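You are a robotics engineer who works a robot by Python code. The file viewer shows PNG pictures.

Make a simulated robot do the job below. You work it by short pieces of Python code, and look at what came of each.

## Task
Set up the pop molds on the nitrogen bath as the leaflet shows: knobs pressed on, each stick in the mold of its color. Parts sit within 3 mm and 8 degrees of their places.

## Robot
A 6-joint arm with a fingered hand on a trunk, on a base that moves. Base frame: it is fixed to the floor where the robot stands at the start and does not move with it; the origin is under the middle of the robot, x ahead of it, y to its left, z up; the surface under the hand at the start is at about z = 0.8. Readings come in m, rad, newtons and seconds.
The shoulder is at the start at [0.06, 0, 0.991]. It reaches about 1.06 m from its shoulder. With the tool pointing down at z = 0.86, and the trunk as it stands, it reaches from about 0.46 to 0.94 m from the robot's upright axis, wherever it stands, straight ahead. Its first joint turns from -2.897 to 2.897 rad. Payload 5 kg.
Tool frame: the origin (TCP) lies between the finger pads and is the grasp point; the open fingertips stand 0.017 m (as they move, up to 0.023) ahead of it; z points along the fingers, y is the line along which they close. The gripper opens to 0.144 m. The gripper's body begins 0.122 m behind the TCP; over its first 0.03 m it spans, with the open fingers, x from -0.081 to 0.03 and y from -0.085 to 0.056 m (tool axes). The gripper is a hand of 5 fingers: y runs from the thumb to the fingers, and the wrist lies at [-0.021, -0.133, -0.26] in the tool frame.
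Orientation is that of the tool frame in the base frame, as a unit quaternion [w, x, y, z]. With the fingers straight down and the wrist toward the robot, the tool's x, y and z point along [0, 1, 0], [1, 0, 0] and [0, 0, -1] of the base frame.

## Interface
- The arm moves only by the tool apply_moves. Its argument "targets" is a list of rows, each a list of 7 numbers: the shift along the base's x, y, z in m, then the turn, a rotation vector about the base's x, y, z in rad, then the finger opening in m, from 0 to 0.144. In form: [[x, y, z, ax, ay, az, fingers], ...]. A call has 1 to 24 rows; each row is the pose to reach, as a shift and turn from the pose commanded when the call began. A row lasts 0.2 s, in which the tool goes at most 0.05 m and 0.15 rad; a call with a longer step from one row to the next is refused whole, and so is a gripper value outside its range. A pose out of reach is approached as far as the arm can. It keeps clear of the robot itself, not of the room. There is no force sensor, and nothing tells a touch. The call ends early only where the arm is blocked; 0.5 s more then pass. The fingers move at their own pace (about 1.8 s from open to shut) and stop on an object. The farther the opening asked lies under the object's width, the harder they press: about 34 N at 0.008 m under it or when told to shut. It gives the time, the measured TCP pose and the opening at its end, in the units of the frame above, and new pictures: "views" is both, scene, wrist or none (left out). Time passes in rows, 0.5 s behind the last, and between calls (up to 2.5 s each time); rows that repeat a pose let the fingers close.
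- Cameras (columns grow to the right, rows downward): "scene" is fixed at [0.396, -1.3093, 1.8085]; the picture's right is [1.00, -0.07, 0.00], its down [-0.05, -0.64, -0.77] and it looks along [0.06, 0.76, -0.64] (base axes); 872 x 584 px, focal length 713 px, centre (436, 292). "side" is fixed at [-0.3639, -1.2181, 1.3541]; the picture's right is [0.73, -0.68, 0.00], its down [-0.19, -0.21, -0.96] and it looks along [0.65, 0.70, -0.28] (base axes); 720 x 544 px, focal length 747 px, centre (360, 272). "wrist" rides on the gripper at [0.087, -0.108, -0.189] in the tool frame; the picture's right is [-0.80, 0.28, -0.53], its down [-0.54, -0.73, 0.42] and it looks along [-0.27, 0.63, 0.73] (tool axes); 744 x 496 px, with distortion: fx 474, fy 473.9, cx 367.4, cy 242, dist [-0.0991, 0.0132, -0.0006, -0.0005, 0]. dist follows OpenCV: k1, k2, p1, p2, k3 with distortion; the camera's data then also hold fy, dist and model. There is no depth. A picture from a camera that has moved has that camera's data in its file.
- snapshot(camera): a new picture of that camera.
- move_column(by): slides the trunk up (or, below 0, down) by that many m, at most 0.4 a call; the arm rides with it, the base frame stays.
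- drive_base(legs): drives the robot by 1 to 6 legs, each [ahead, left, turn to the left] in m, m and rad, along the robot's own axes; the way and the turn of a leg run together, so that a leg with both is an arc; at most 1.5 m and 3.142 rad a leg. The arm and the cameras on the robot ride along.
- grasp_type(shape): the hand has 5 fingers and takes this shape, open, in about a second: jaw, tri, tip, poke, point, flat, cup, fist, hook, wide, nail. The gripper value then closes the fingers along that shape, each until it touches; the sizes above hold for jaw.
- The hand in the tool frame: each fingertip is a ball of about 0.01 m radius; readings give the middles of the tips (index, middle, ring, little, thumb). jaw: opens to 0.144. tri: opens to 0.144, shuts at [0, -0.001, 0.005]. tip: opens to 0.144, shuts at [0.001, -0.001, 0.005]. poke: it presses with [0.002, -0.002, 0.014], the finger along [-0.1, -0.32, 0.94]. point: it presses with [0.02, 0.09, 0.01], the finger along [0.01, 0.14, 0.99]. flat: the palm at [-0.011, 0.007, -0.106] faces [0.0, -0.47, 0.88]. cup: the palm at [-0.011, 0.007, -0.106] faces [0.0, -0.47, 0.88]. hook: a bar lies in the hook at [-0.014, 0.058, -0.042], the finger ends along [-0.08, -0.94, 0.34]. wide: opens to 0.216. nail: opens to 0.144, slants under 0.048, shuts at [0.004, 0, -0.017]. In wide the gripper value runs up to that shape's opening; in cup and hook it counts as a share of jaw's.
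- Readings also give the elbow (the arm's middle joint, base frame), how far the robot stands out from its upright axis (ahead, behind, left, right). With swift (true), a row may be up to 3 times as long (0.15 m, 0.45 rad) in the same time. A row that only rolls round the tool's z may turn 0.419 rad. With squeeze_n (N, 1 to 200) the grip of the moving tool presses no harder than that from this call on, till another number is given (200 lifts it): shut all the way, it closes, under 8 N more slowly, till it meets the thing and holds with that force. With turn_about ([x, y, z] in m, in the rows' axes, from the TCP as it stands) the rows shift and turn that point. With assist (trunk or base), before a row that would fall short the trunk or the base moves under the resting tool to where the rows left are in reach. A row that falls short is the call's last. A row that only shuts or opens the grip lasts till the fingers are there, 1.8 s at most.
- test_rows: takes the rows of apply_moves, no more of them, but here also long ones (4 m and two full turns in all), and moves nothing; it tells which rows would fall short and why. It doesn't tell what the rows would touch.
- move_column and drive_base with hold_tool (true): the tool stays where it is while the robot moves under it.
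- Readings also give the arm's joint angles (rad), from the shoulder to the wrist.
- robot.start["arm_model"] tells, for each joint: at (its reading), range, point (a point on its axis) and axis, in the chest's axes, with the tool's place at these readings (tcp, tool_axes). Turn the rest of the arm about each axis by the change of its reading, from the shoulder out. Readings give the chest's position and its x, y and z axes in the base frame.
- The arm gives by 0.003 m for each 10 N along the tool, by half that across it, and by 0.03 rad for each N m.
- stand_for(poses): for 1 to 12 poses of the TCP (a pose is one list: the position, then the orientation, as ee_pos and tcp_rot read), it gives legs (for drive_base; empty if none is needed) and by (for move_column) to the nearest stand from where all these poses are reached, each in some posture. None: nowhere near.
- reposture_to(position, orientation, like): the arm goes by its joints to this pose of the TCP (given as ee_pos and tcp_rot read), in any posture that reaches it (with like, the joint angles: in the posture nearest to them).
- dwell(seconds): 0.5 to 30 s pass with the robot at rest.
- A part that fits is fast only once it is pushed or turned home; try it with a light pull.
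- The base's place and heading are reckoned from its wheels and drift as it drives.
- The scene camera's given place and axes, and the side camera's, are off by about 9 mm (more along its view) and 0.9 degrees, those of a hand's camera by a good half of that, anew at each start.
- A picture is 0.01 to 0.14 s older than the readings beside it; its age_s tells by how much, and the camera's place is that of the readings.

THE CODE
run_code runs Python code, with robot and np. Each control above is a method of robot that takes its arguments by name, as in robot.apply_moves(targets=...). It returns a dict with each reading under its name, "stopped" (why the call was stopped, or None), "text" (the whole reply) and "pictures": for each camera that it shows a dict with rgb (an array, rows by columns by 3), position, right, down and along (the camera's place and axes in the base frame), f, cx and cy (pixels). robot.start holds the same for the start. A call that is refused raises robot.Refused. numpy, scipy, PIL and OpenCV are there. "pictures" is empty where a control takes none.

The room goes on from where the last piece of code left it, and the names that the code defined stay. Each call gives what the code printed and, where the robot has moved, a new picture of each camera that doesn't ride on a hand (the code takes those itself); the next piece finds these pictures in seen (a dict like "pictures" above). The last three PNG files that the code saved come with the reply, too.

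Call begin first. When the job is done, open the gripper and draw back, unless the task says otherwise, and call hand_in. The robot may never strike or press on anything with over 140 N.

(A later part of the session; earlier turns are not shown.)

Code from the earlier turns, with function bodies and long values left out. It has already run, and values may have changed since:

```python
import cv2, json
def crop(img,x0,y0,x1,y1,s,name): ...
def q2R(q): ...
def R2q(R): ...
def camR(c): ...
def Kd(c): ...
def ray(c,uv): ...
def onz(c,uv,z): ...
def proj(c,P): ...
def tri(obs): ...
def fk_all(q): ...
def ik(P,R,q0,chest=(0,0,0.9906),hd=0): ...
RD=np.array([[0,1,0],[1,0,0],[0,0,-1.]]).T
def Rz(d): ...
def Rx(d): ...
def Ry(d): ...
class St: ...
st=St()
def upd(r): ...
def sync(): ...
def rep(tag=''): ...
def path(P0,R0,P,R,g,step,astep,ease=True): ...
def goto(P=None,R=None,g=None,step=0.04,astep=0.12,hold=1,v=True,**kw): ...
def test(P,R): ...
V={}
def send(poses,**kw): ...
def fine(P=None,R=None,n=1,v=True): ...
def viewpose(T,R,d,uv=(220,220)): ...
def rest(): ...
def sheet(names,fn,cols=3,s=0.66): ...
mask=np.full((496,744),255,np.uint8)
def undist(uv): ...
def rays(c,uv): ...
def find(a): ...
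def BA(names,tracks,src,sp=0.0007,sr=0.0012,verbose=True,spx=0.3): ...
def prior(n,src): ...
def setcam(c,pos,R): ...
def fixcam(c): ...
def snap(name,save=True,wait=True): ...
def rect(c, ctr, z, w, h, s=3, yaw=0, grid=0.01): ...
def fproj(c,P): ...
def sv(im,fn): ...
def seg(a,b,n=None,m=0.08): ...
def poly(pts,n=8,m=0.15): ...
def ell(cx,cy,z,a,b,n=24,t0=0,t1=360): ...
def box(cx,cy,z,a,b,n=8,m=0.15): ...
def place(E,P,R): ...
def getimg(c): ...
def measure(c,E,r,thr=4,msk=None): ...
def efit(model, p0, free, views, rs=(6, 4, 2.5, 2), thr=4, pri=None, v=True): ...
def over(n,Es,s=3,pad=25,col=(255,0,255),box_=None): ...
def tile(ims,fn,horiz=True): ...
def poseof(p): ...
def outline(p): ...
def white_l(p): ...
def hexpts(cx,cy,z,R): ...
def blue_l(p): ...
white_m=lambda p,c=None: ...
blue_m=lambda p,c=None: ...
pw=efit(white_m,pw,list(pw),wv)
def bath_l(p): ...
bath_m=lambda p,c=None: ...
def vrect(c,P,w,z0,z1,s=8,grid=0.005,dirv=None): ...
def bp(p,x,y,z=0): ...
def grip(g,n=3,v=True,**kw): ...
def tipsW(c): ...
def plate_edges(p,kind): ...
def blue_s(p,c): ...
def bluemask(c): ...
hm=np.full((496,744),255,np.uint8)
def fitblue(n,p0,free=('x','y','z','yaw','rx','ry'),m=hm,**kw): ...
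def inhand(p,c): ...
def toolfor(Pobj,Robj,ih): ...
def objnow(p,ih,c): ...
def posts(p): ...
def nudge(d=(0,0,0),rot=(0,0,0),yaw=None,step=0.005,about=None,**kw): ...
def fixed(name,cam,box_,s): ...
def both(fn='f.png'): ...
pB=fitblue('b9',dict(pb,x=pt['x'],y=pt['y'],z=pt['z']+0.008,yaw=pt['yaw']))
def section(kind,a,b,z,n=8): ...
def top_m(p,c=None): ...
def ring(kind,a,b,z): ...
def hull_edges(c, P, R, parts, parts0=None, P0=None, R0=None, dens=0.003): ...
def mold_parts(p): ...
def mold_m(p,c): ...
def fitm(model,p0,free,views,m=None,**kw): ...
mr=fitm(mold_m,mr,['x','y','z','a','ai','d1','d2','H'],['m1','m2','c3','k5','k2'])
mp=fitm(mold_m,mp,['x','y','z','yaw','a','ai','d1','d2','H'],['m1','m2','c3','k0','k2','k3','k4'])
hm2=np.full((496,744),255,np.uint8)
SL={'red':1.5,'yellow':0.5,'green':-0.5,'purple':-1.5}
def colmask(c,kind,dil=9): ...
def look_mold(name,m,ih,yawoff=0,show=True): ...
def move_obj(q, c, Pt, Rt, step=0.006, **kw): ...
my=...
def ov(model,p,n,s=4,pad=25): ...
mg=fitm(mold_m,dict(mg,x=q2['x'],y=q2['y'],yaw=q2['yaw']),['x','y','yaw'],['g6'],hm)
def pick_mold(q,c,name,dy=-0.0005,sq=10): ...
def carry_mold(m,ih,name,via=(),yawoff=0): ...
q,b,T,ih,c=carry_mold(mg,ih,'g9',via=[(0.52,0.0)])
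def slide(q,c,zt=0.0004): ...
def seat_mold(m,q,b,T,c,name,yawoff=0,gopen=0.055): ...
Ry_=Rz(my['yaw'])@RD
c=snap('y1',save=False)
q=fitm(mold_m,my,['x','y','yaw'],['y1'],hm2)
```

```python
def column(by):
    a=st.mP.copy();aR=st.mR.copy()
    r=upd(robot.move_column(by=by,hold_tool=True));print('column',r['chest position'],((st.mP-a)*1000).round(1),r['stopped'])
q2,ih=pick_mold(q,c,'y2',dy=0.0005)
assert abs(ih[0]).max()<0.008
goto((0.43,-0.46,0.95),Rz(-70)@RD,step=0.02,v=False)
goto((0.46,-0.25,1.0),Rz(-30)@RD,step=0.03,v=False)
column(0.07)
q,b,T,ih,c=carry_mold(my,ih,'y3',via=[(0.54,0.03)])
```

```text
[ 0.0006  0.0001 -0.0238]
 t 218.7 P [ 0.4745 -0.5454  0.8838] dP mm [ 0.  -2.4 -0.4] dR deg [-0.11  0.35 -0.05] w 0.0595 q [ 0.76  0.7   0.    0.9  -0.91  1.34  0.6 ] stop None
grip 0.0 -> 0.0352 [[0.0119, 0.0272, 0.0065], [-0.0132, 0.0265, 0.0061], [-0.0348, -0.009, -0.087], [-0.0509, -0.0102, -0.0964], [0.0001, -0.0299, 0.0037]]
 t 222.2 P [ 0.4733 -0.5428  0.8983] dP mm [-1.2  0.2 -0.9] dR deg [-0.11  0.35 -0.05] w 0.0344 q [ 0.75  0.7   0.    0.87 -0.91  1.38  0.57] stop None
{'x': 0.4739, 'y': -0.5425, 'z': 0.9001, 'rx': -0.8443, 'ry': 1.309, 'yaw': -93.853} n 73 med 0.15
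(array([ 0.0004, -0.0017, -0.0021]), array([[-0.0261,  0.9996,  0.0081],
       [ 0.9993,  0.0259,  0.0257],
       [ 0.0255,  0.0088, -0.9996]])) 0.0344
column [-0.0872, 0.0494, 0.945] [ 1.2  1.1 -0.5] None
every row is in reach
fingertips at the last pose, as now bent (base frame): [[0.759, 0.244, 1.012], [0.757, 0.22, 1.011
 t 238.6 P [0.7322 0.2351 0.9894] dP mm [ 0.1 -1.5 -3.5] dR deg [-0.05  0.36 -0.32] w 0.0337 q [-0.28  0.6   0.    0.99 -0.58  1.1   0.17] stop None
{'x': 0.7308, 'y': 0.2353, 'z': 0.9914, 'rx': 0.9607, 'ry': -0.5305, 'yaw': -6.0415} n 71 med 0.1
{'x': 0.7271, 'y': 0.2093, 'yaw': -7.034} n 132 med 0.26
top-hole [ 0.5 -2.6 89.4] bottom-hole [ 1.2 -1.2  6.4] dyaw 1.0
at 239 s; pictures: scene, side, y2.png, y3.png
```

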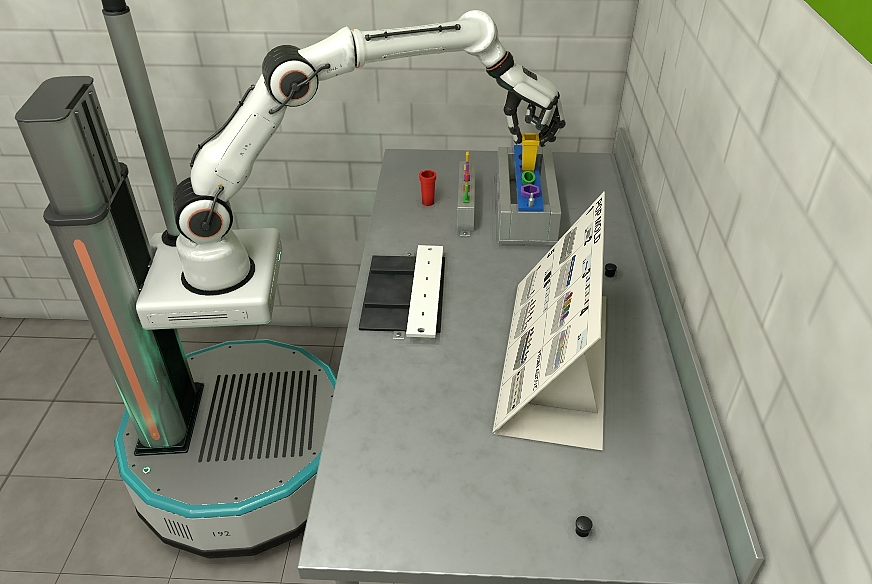

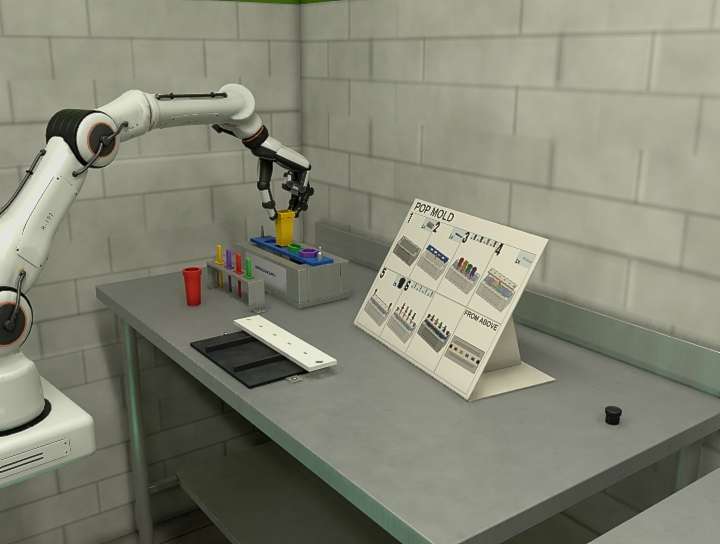

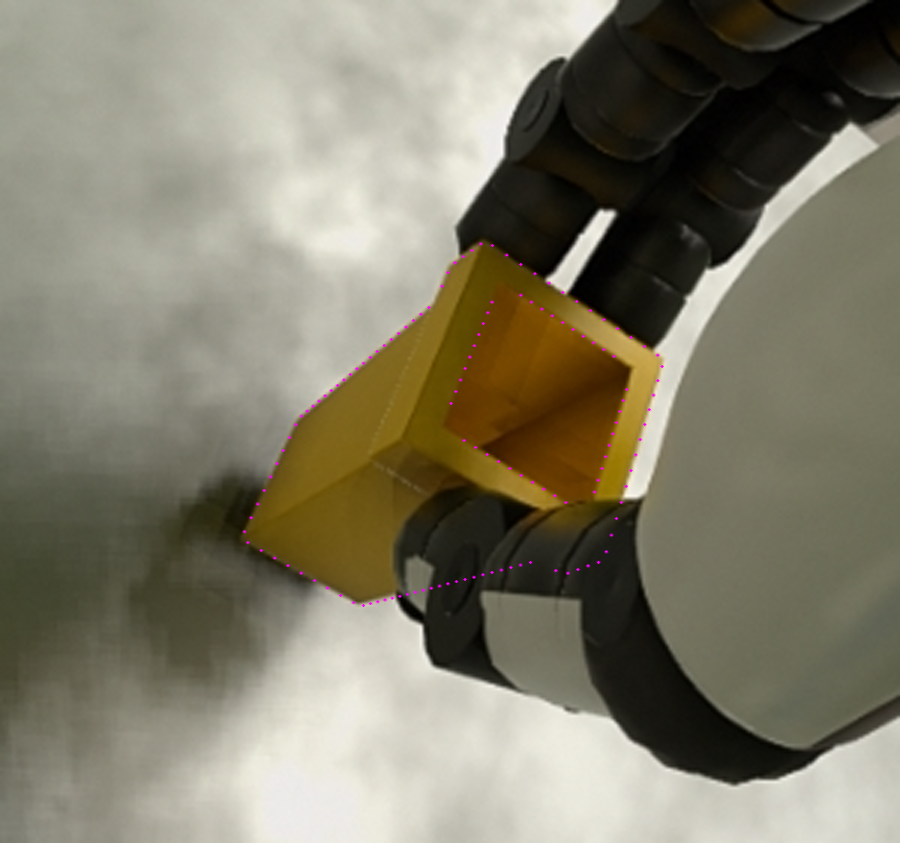

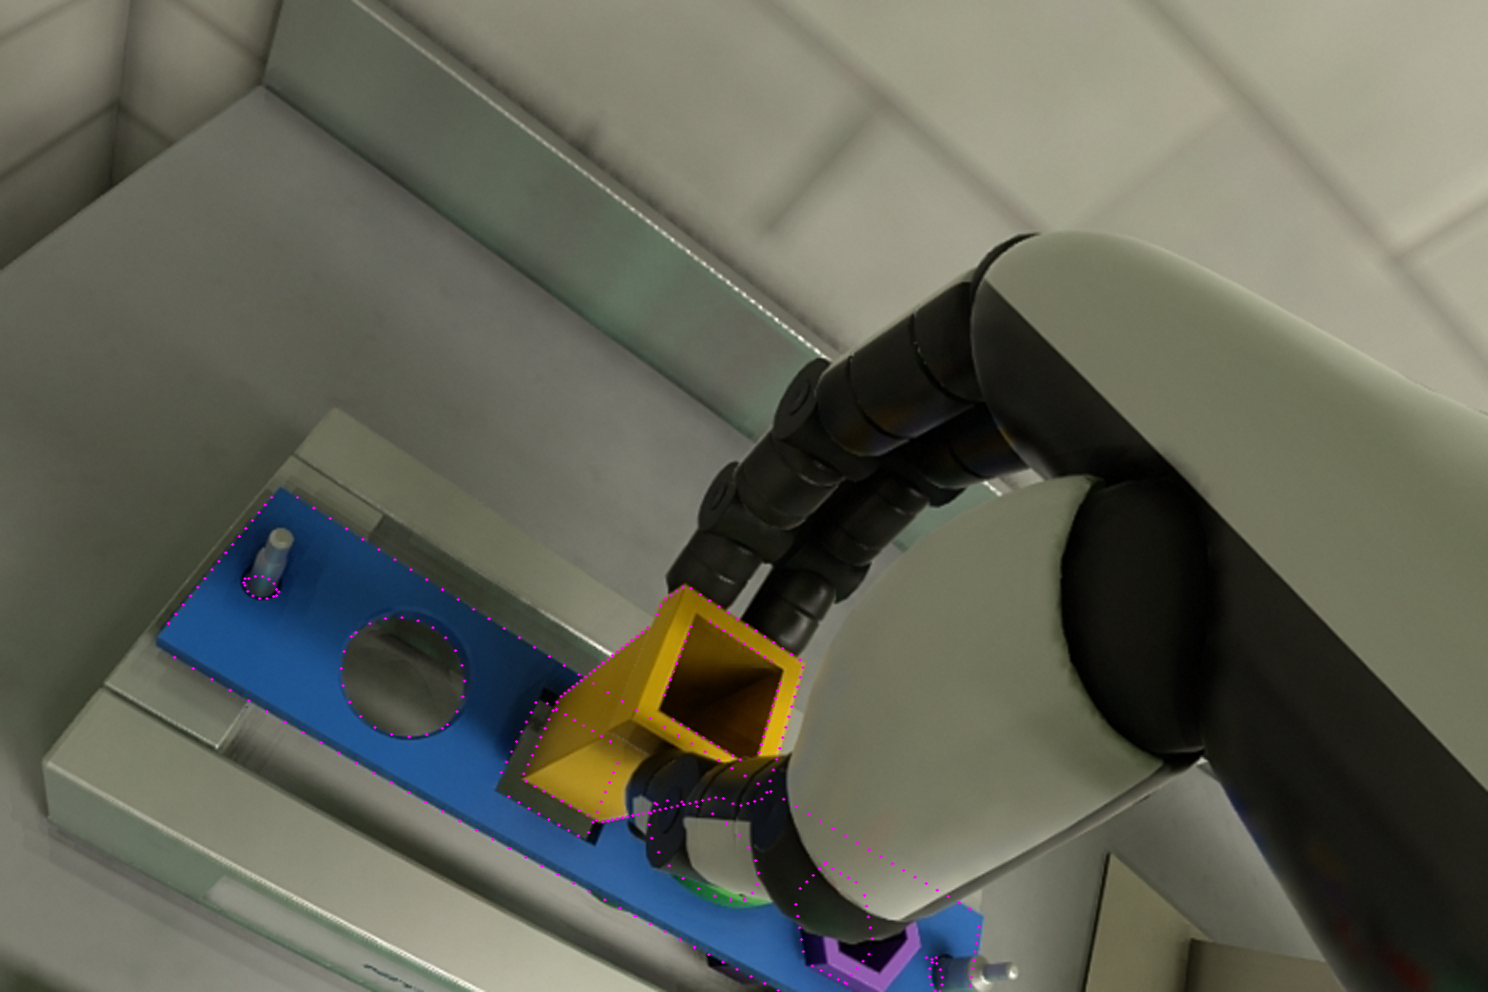

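```python
seat_mold(my,q,b,T,c,'y4',gopen=0.053)
goto(st.P+[-0.06,0,0.03],g=0.062,v=False)
Rr=Rz(10)@RD
goto((mr['x'],mr['y'],0.98),Rr,v=False)
goto((mr['x'],mr['y'],0.91),step=0.015);c=snap('r1',save=False)
q=fitm(mold_m,mr,['x','y'],['r1'],hm2)
sv(ov(mold_m,q,'r1',3,120),'r1.png')
```

```text
offset [ 1.2 -3.6 87.5]
 t 242.2 P [0.729  0.2382 0.9437] dP mm [-2.  -2.  -1.7] dR deg [-0.03  0.01 -0.15] w 0.0341 q [-0.29  0.59  0.    1.1  -0.6   1.    0.28] stop None
{'x': 0.7278, 'y': 0.2386, 'z': 0.9459, 'rx': -0.1952, 'ry': 0.1068, 'yaw': -7.4713} n 54 med 0.09
{'x': 0.7272, 'y': 0.2093, 'yaw': -6.9471} n 118 med 0.22
top-hole [-3.   0.2 43.9] bottom-hole [ -3.1  -0.  -39.1] dyaw -0.5
[ 0.0007 -0.0018 -0.0024] [ 0.0014  0.0009 -0.0411]
 t 244.6 P [0.7317 0.2387 0.9206] dP mm [-0.3 -2.2 -1.2] dR deg [-0.02  0.18 -0.15] w 0.0341 q [-0.29  0.61  0.    1.13 -0.6   0.94  0.32] stop None
grip 0.053 -> 0.0508 [[0.0125, 0.0369, 0.006], [-0.0118, 0.0352, 0.0065], [-0.035, -0.0099, -0.0787], [-0.0513, -0.0115, -0.0879], [-0.0006, -0.038, 0.0051]]
{'x': 0.7299, 'y': 0.2402, 'z': 0.9175, 'yaw': -6.976} n 59 med 0.13
[0.7307 0.238  0.902 ]
 t 254.5 P [0.4815 0.26   0.9082] dP mm [-2.4 -1.3 -1.8] dR deg [-0.09  0.07 -0.02] w 0.0579 q [-0.41 -0.04  0.    2.03 -0.44  0.62  0.27] stop None
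{'x': 0.4834, 'y': 0.2617} n 108 med 0.26
at 255 s; pictures: scene, side, y4b.png, y4c.png, r1.png
```

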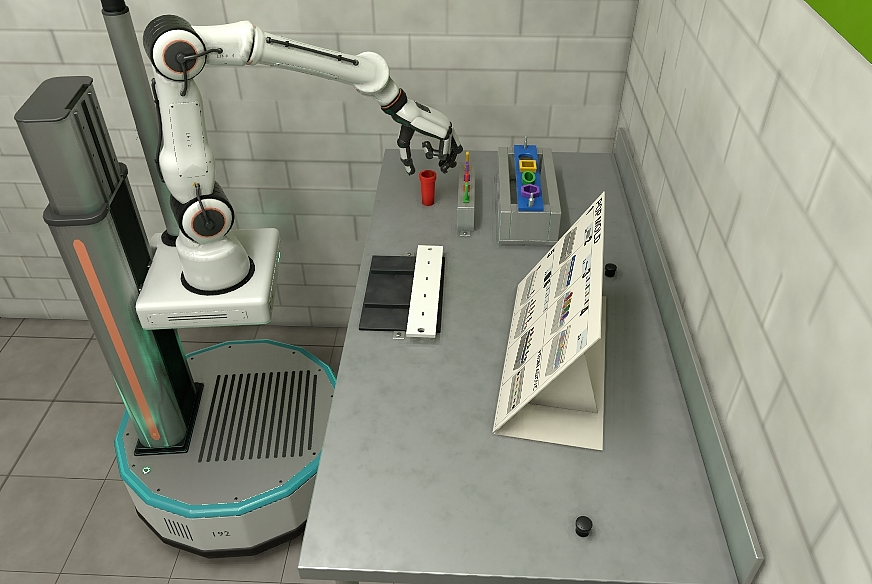

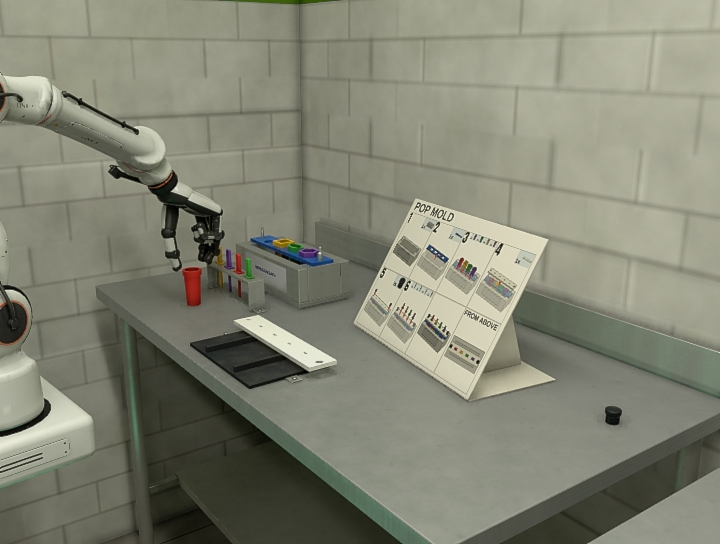

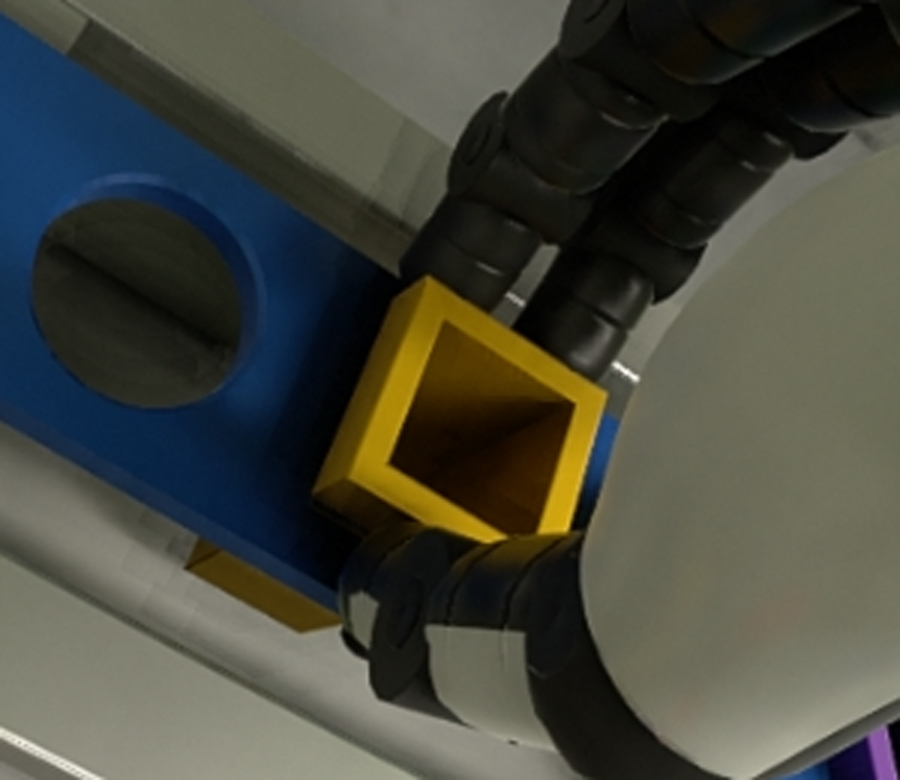

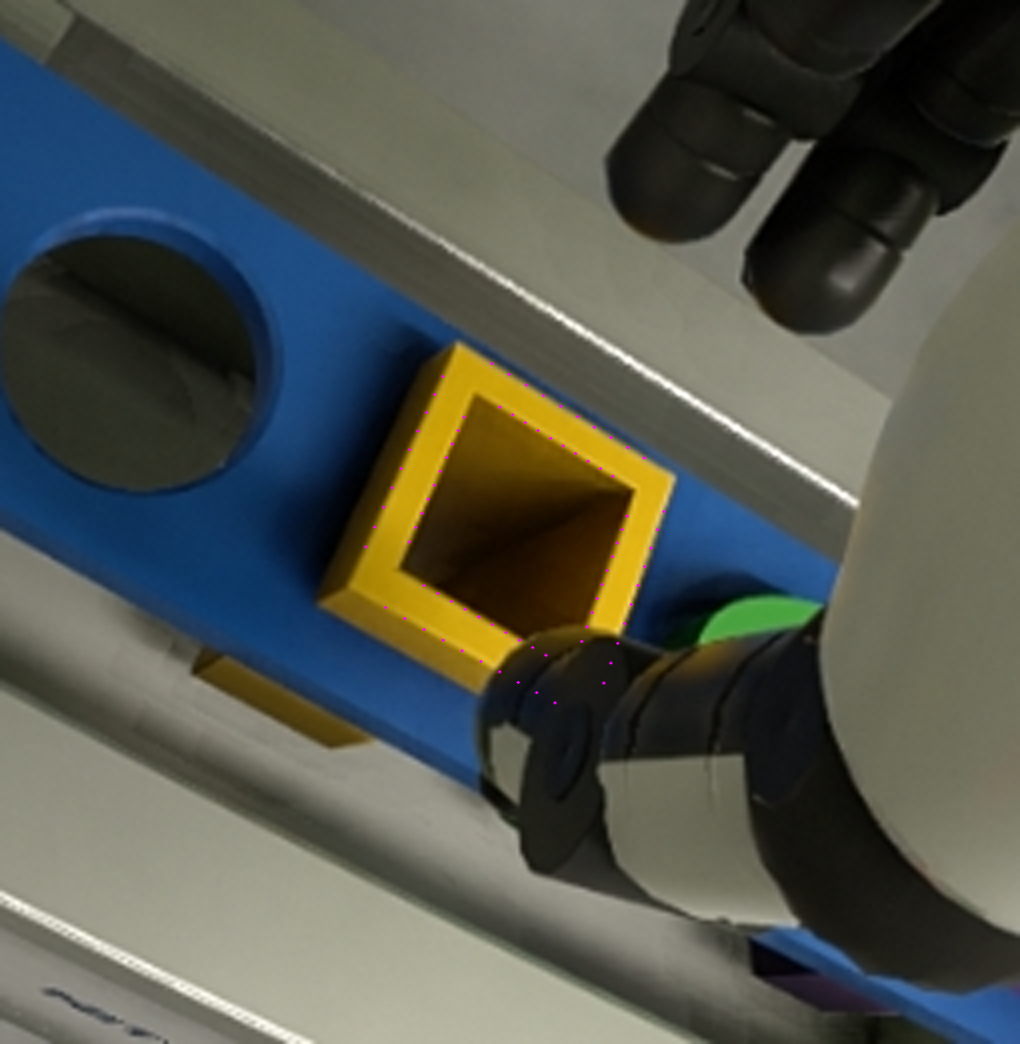

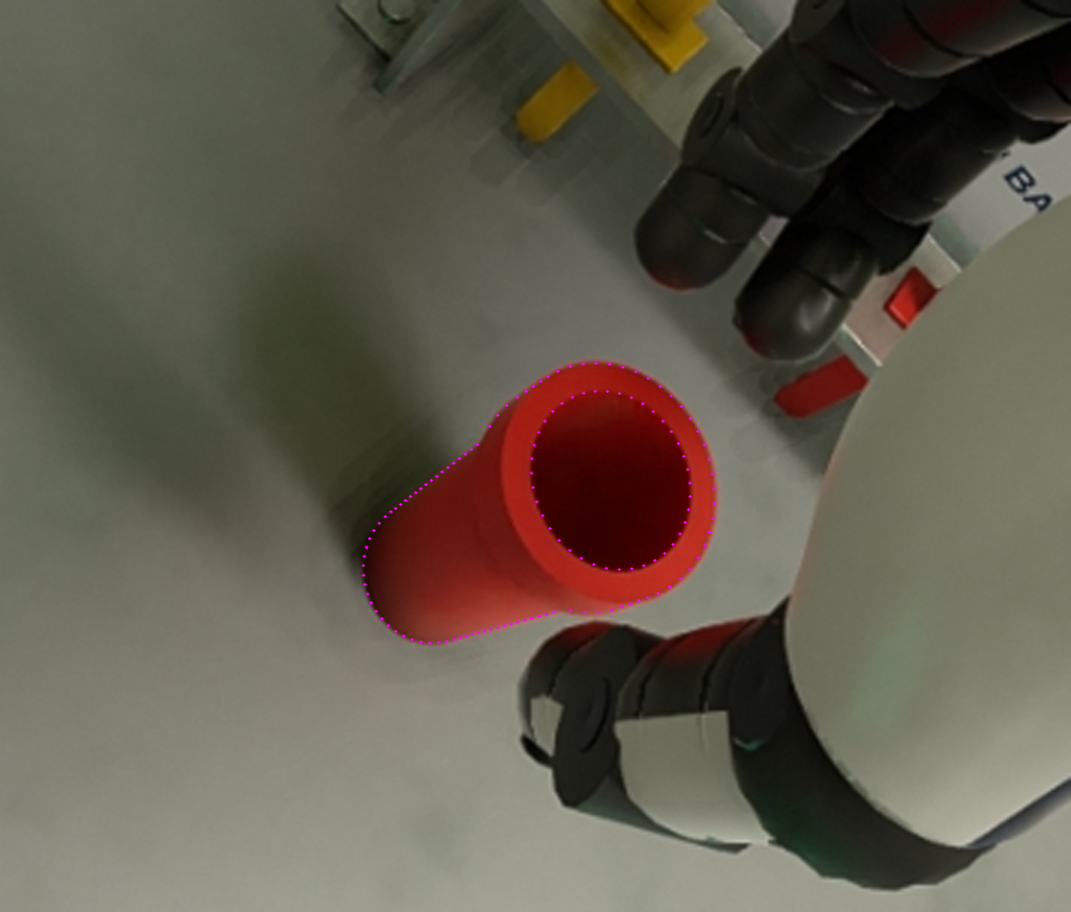

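```python
q2,ih=pick_mold(q,c,'r2',dy=-0.0003)
assert abs(ih[0]).max()<0.008
q,b,T,ih,c=carry_mold(mr,ih,'r3')
```

```text
[ 0.001   0.0018 -0.0254]
 t 256.5 P [0.4828 0.261  0.882 ] dP mm [-2.1 -2.1 -2.6] dR deg [-0.09  0.07 -0.02] w 0.0579 q [-0.41 -0.01  0.    2.06 -0.46  0.56  0.33] stop None
grip 0.0 -> 0.0333 [[0.0118, 0.0276, 0.0066], [-0.0115, 0.0284, 0.0073], [-0.036, -0.0073, -0.0915], [-0.0519, -0.0082, -0.0998], [0.0008, -0.03, 0.0042]]
 t 260.4 P [0.4831 0.2612 0.8978] dP mm [-1.8 -1.9 -1.8] dR deg [-0.07 -0.09 -0.1 ] w 0.0336 q [-0.41 -0.02  0.    2.04 -0.45  0.6   0.3 ] stop None
{'x': 0.4841, 'y': 0.2616, 'z': 0.8981, 'rx': 0.8107, 'ry': 1.4109} n 81 med 0.1
(array([-0.0003,  0.0007, -0.0011]), array([[-0.1723,  0.9848, -0.0201],
       [ 0.9847,  0.1727,  0.0218],
       [ 0.025 , -0.016 , -0.9996]])) 0.0336
every row is in reach
fingertips at the last pose, as now bent (base frame): [[0.763, 0.307, 1.011], [0.765, 0.282, 1.01
 t 267.8 P [0.7373 0.2925 0.9931] dP mm [ 0.6 -2.3 -0.8] dR deg [-0.18 -0.02  0.16] w 0.0324 q [-0.34  0.68  0.    0.84 -0.55  1.15  0.02] stop None
{'x': 0.7367, 'y': 0.2919, 'z': 0.994, 'rx': -0.9108, 'ry': -0.845} n 79 med 0.1
{'x': 0.7265, 'y': 0.2087, 'yaw': -7.0517} n 71 med 0.19
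top-hole [-0.1 -2.9 92. ] bottom-hole [ 1.1 -4.2  9. ] dyaw 0.4
at 268 s; pictures: scene, side, r2.png, r3.png
```

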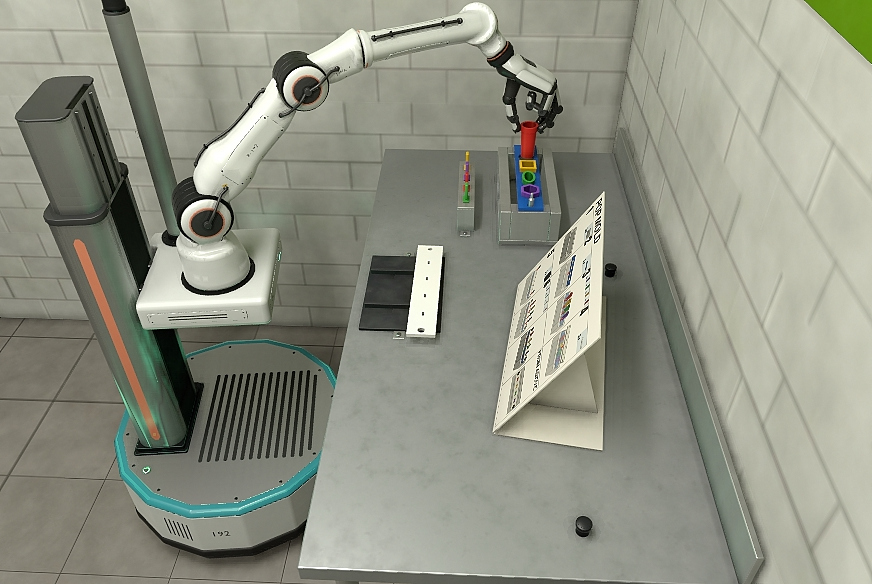

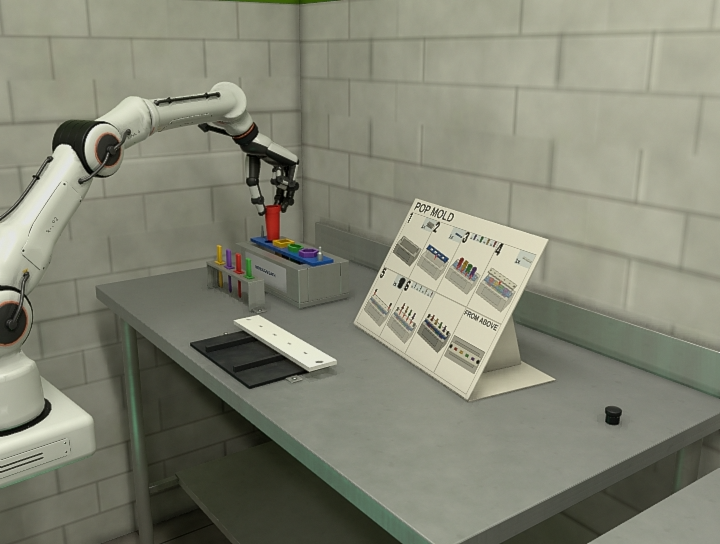

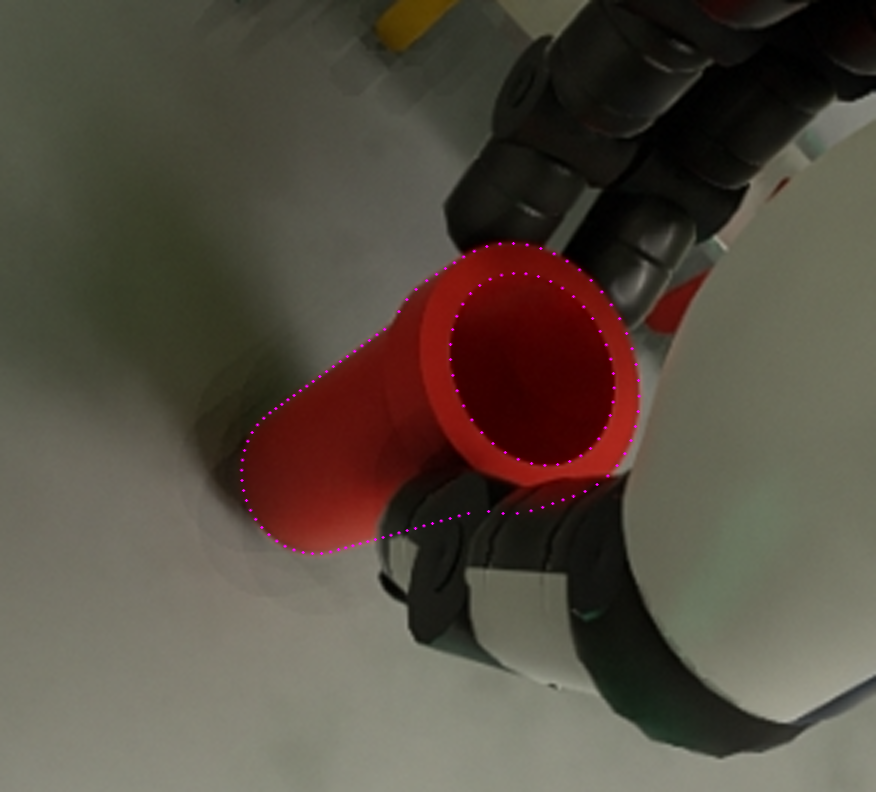

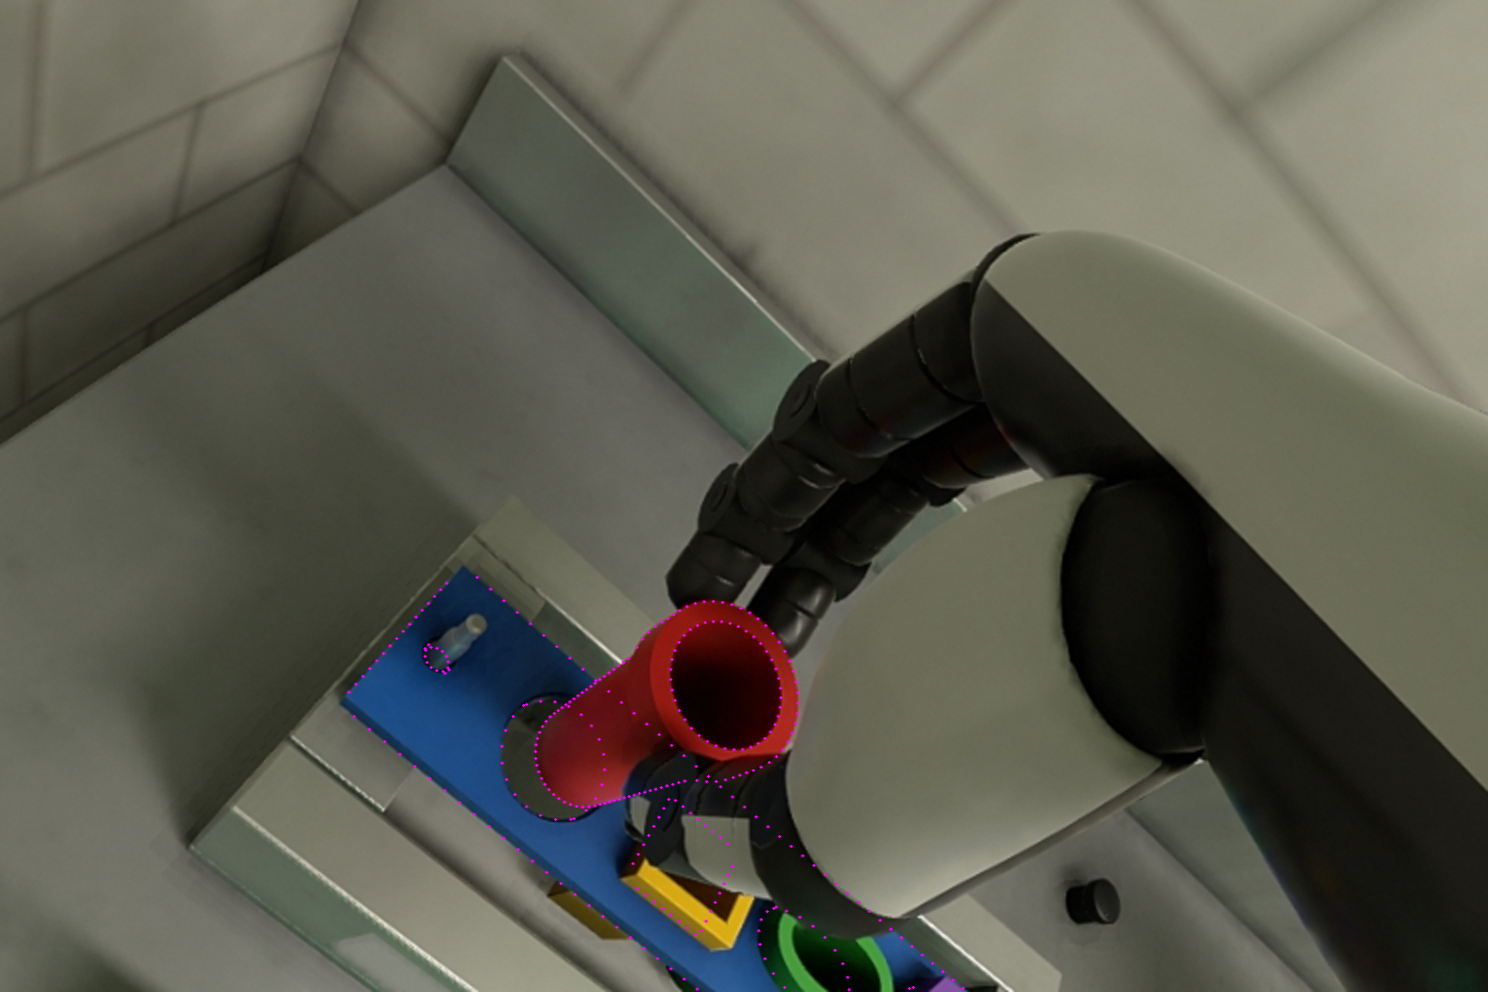

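```python
seat_mold(mr,q,b,T,c,'r4',gopen=0.052)
goto(st.P+[-0.05,-0.03,0.04],g=0.1,v=False)
for i,(yaw,pit,rol,d_) in enumerate([(0,10,0,0.36),(-25,-5,0,0.38),(10,-12,0,0.38)]):
    R=Rz(yaw)@Ry(pit)@Rx(rol)@RD;P=viewpose((0.727,0.21,0.91),R,d_,(210,200));t=test(P,R);print(P,t[:30])
    if t.startswith('every') and P[2]>0.96:
        goto(P,R,v=False);snap('s%d'%i,save=False)
sv_=[n for n in ['s0','s1','s2'] if n in V]
for n in sv_:
    c=V[n];occ=np.zeros_like(hm)
    for k in SL: occ|=colmask(c,k,9)
    c['mask']=((mask>0)&(hm>0)&(occ==0)).astype(np.uint8)*255;c['p_vis']=pB
b=efit(blue_s,pB,['x','y','z','yaw'],sv_)
for m in (mr,my,mg,mp):
    T=bp(b,0,SL[m['kind']]*0.0578)
    q=fitm(top_m,dict(m,x=T[0],y=T[1],z=0.915,yaw=b['yaw'],rx=0,ry=0),['x','y','z']+([] if m['kind']=='red' else ['yaw']),sv_,hm,v=False)
    print(m['kind'],((poseof(q)[0]-T)*1000).round(1),q['yaw'])
for n in sv_: sv(cv2.resize(V[n]['rgb'],None,fx=1.5,fy=1.5,interpolation=cv2.INTER_CUBIC),n+'.png')
```

```text
offset [ 0.7 -3.7 90.2]
 t 271.2 P [0.7345 0.2963 0.9422] dP mm [-1.5 -2.2 -1.5] dR deg [-0.24  0.25  0.17] w 0.0324 q [-0.34  0.68  0.    0.97 -0.5   1.02  0.09] stop None
{'x': 0.7353, 'y': 0.2955, 'z': 0.9434, 'rx': -0.0599, 'ry': 0.1897} n 58 med 0.11
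{'x': 0.727, 'y': 0.2091, 'yaw': -6.9745} n 53 med 0.21
top-hole [-2.3  0.2 41.4] bottom-hole [ -2.5   0.1 -41.6] dyaw 0.3
[-0.0005  0.0002 -0.0015] [ 0.0011  0.0004 -0.0394]
 t 273.5 P [0.735  0.296  0.9206] dP mm [-1.7 -2.8 -1.2] dR deg [-0.32  0.16  0.33] w 0.0357 q [-0.34  0.68  0.    1.02 -0.49  0.96  0.13] stop None
grip 0.052 -> 0.0508 [[0.012, 0.0368, 0.0054], [-0.0112, 0.0364, 0.0065], [-0.0359, -0.0089, -0.0789], [-0.0513, -0.0107, -0.0875], [0.0002, -0.0357, 0.0048]]
{'x': 0.7342, 'y': 0.2951, 'z': 0.9169} n 60 med 0.17
[0.7375 0.2951 0.902 ]
[0.6518 0.1085 1.0329] every row is in reach
fingerti
[0.5776 0.1668 1.0247] every row is in reach
fingerti
[0.6165 0.0866 1.0096] every row is in reach
fingerti
{'x': 0.7264, 'y': 0.2081, 'z': 0.9032, 'yaw': -6.8721} n 284 med 0.28
red [-0.5  0.5 11.9] -6.872051794512937
yellow [ 0.6  0.8 11.8] -6.90898711752722
green [-0.6  0.1 12.2] -5.9238178498900265
purple [ 0.5 -0.4 11.8] -7.344102679452258
at 287 s; pictures: scene, side, s0.png, s1.png, s2.png
```

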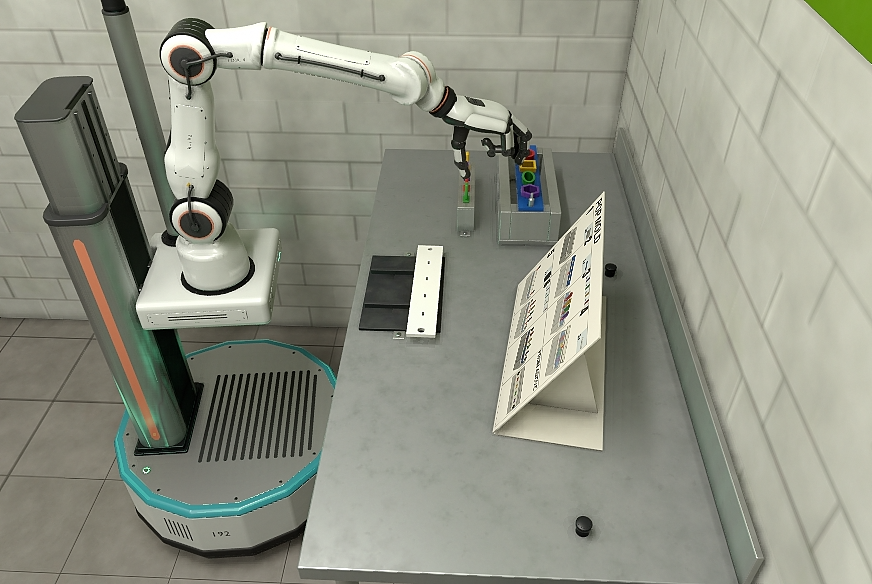

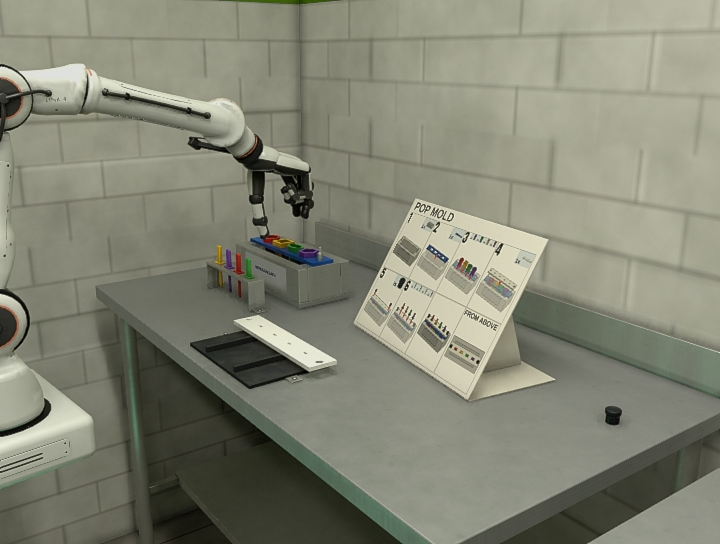

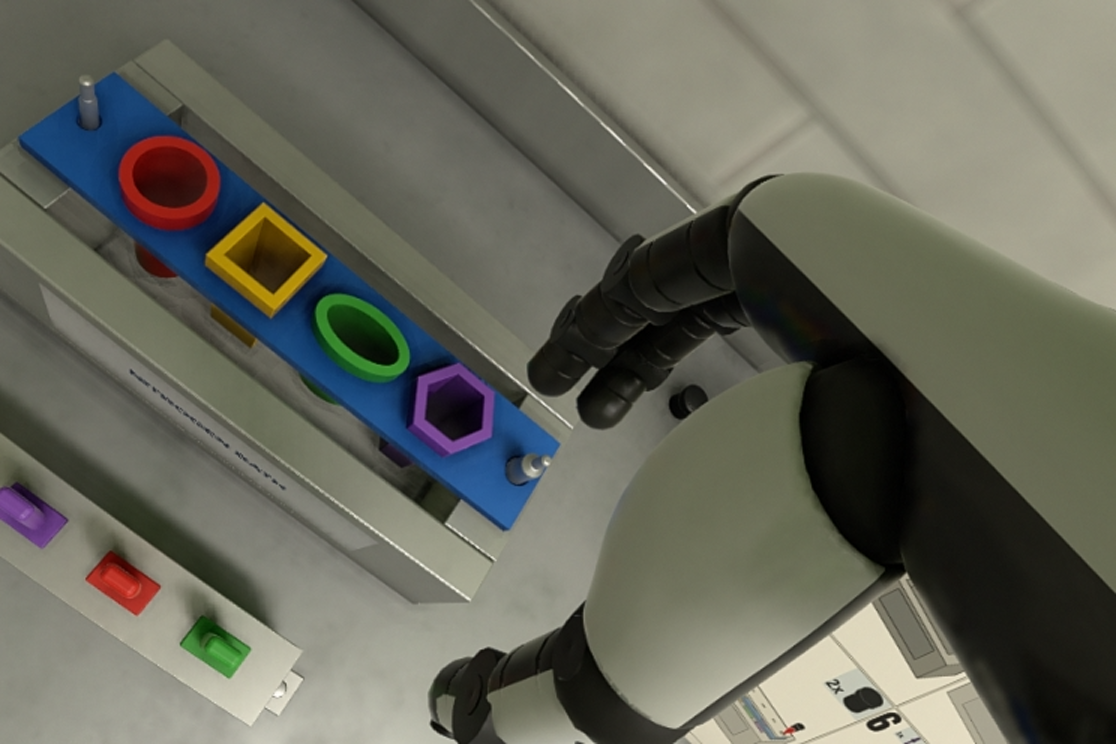

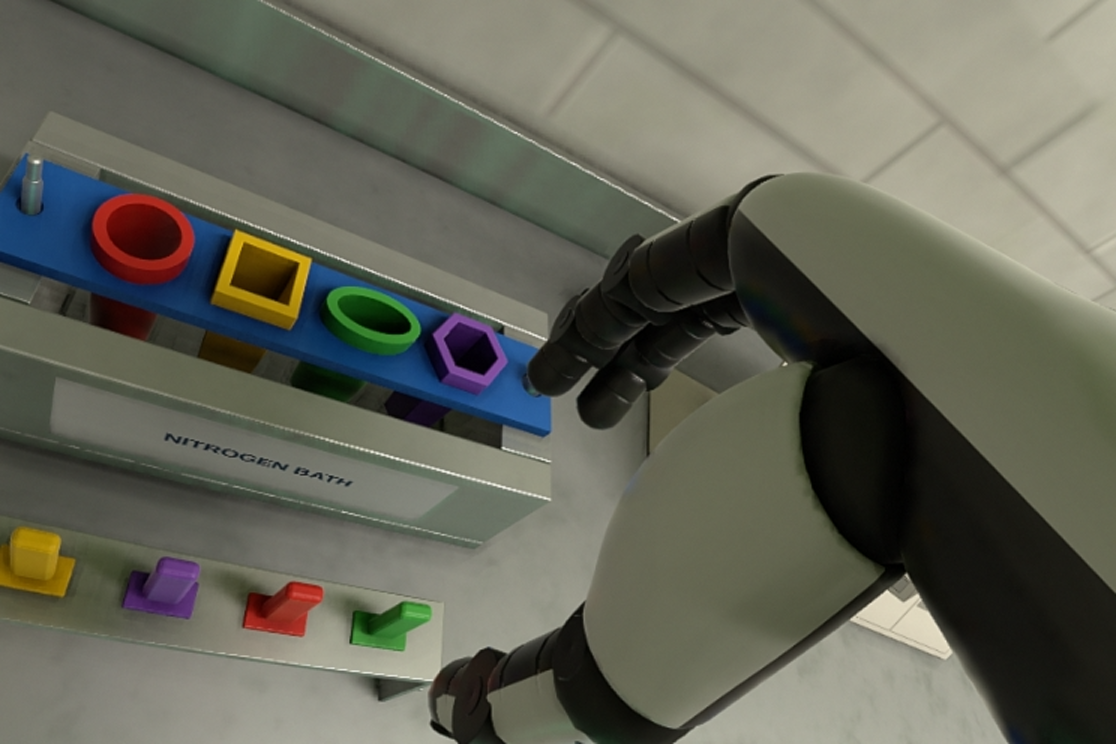

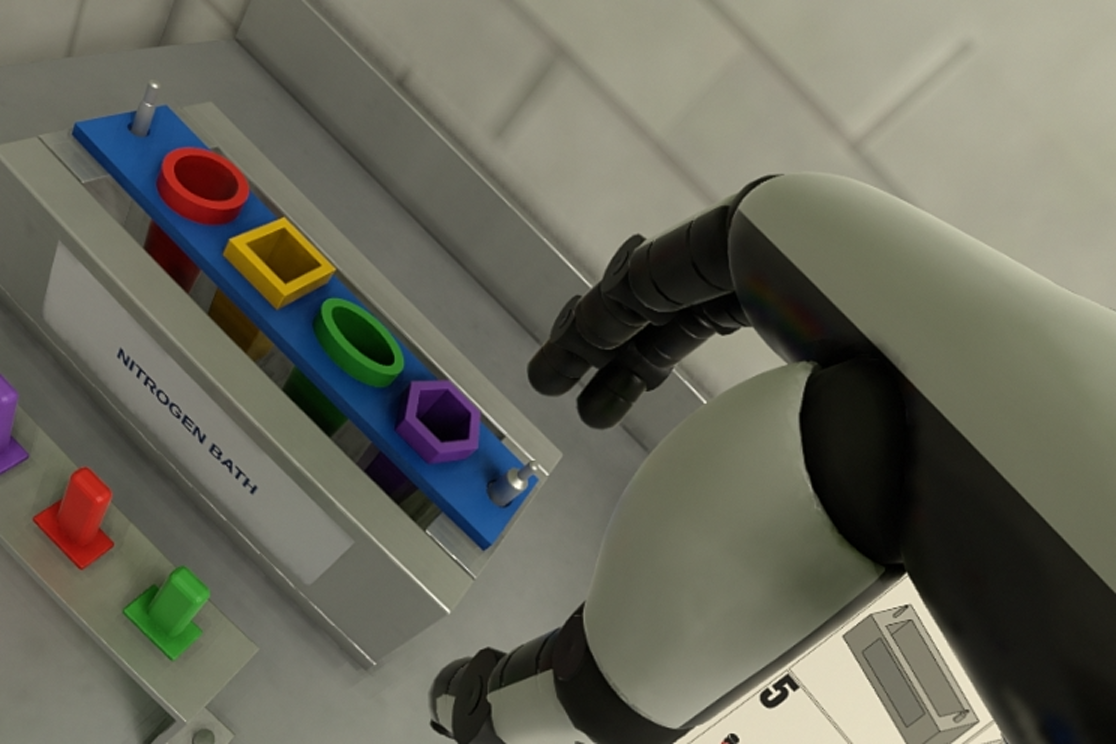

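```python
pw.update(rx=0,ry=0)
Rw=Rz(pw['yaw'])@RD
goto((0.52,-0.03,1.0),Rw,g=0.07,v=False)
column(-0.07)
goto((pw['x'],pw['y'],0.90),v=False)
goto((pw['x'],pw['y'],0.855),step=0.02); c=snap('w1',save=False);c['mask']=hm
q=efit(white_m,pw,['x','y','yaw'],['w1']);q6=efit(white_m,pw,['x','y','z','yaw','rx','ry'],['w1'])
sv(over('w1',white_m(q),2,box_=(0,0,744,496)),'w1.png')
```

```text
column [-0.0861, 0.0506, 0.876] [ 0.9 -0.6  1.4] None
 t 293.9 P [ 0.4517 -0.1187  0.8519] dP mm [ 0.6 -5.3 -3.1] dR deg [0.01 0.16 0.11] w 0.0691 q [ 0.47 -0.14  0.    2.09  0.18  0.7  -0.77] stop None
{'x': 0.454, 'y': -0.1142, 'yaw': -6.8359} n 80 med 0.58
{'x': 0.4531, 'y': -0.114, 'z': 0.8281, 'yaw': -6.6941, 'rx': 0.1186, 'ry': 2.867} n 68 med 0.47
at 294 s; pictures: scene, side, w1.png
```

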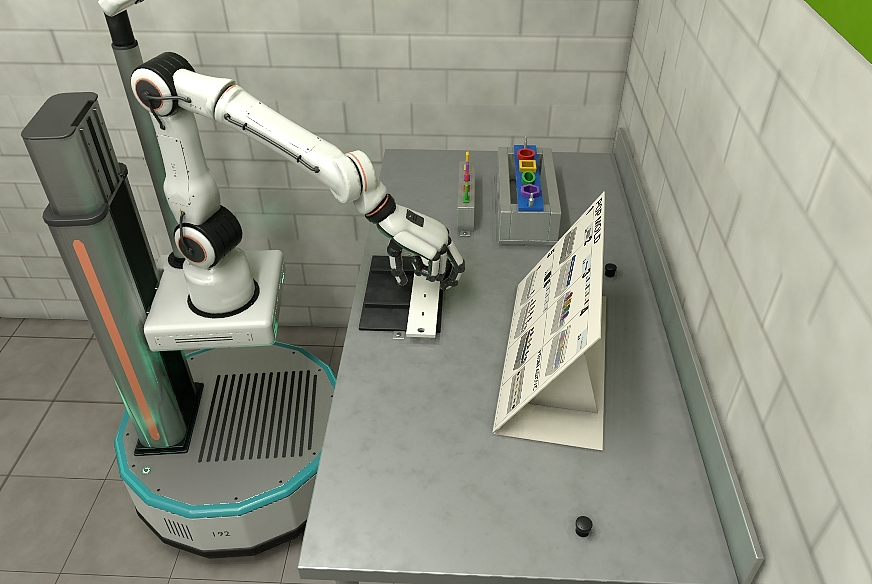

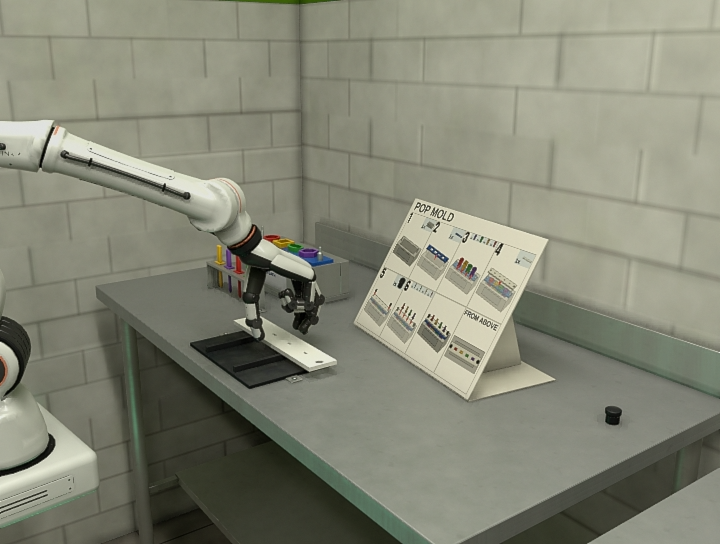

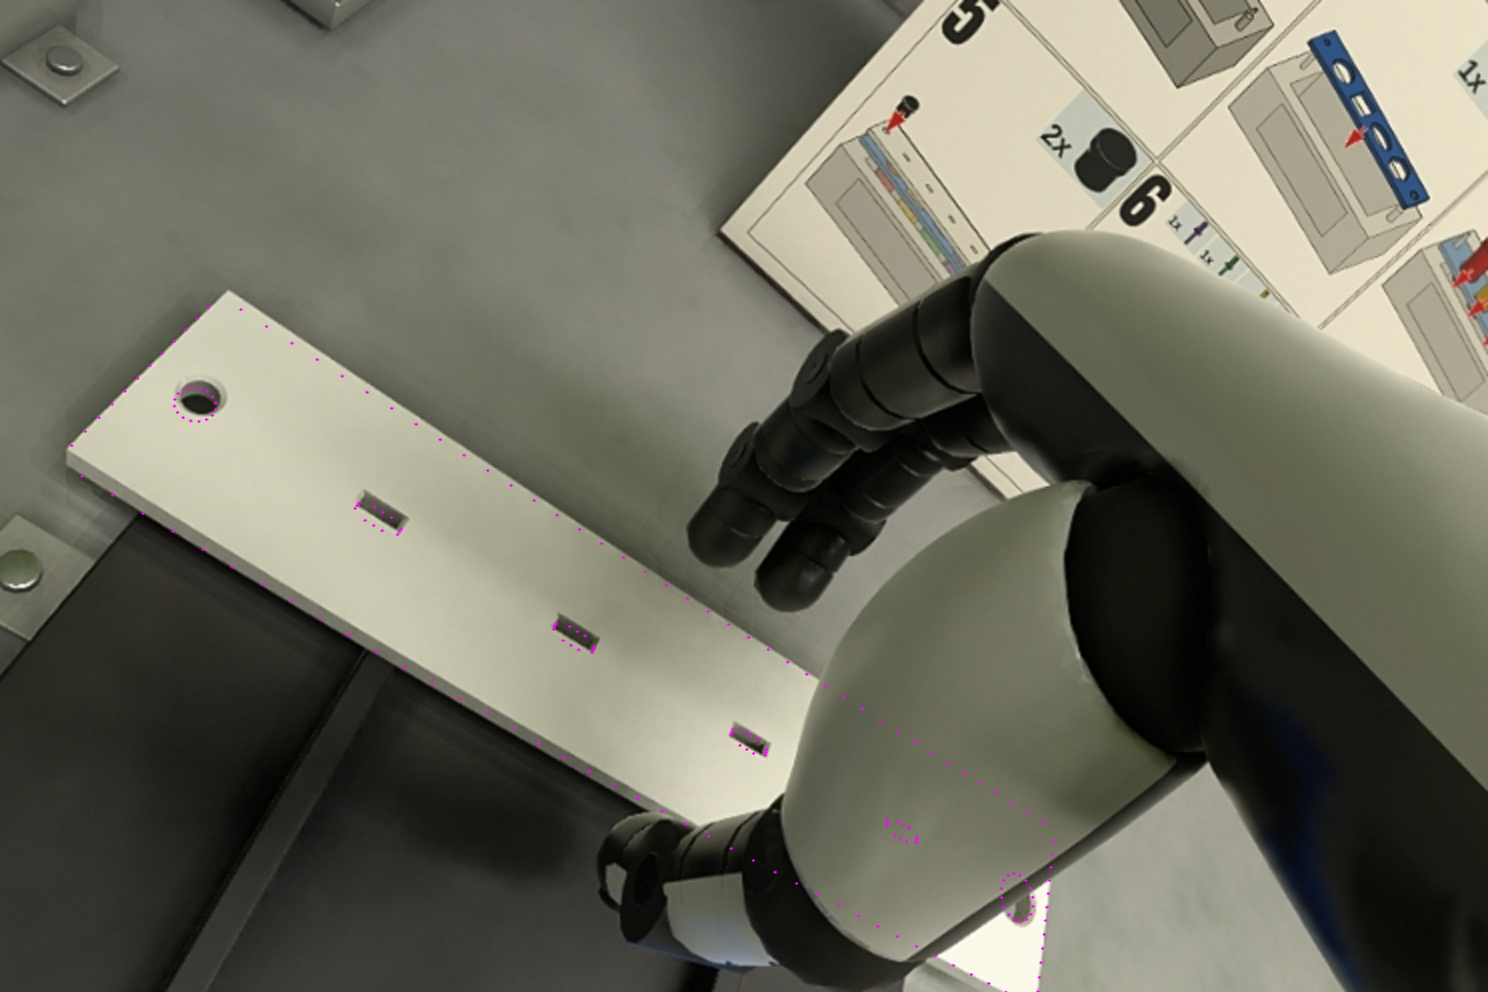

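```python
def white_s(p,c):
    E,no=plate_edges(p,'white');P,R=poseof(p);P0,R0=poseof(c.get('p_vis',p));C=R0.T@(c['position']-P0)
    n=np.c_[E[:,4],-E[:,3],0*E[:,0]];vis=((C-E[:,:3])*n).sum(1)>0;vis[no:]=False
    if p.get('sil',1): E[vis,2]=-0.008
    return place(E,P,R)
pw.update(W=0.058,L=0.2995,D=0.2725,S=0.0578,r1=0.0052,r2=0.0075,sa=0.0024,sb=0.0062)
c=V['w1']
q=fitm(white_s,dict(pw,x=0.457,y=-0.114),['x','y','yaw'],['w1'],hm,rs=(4,3,2))
q6=fitm(white_s,q,['x','y','z','yaw','rx','ry'],['w1'],hm,rs=(3,2))
sv(over('w1',white_s(q,c),2,box_=(0,0,744,496)),'w1.png');print(c['mP'])
```

```text
{'x': 0.4553, 'y': -0.1143, 'yaw': -7.5591} n 137 med 0.13
{'x': 0.4551, 'y': -0.1143, 'z': 0.8288, 'yaw': -7.5254, 'rx': 0.0645, 'ry': 0.2314} n 137 med 0.09
[ 0.451  -0.1185  0.8523]
at 294 s; pictures: w1.png
```

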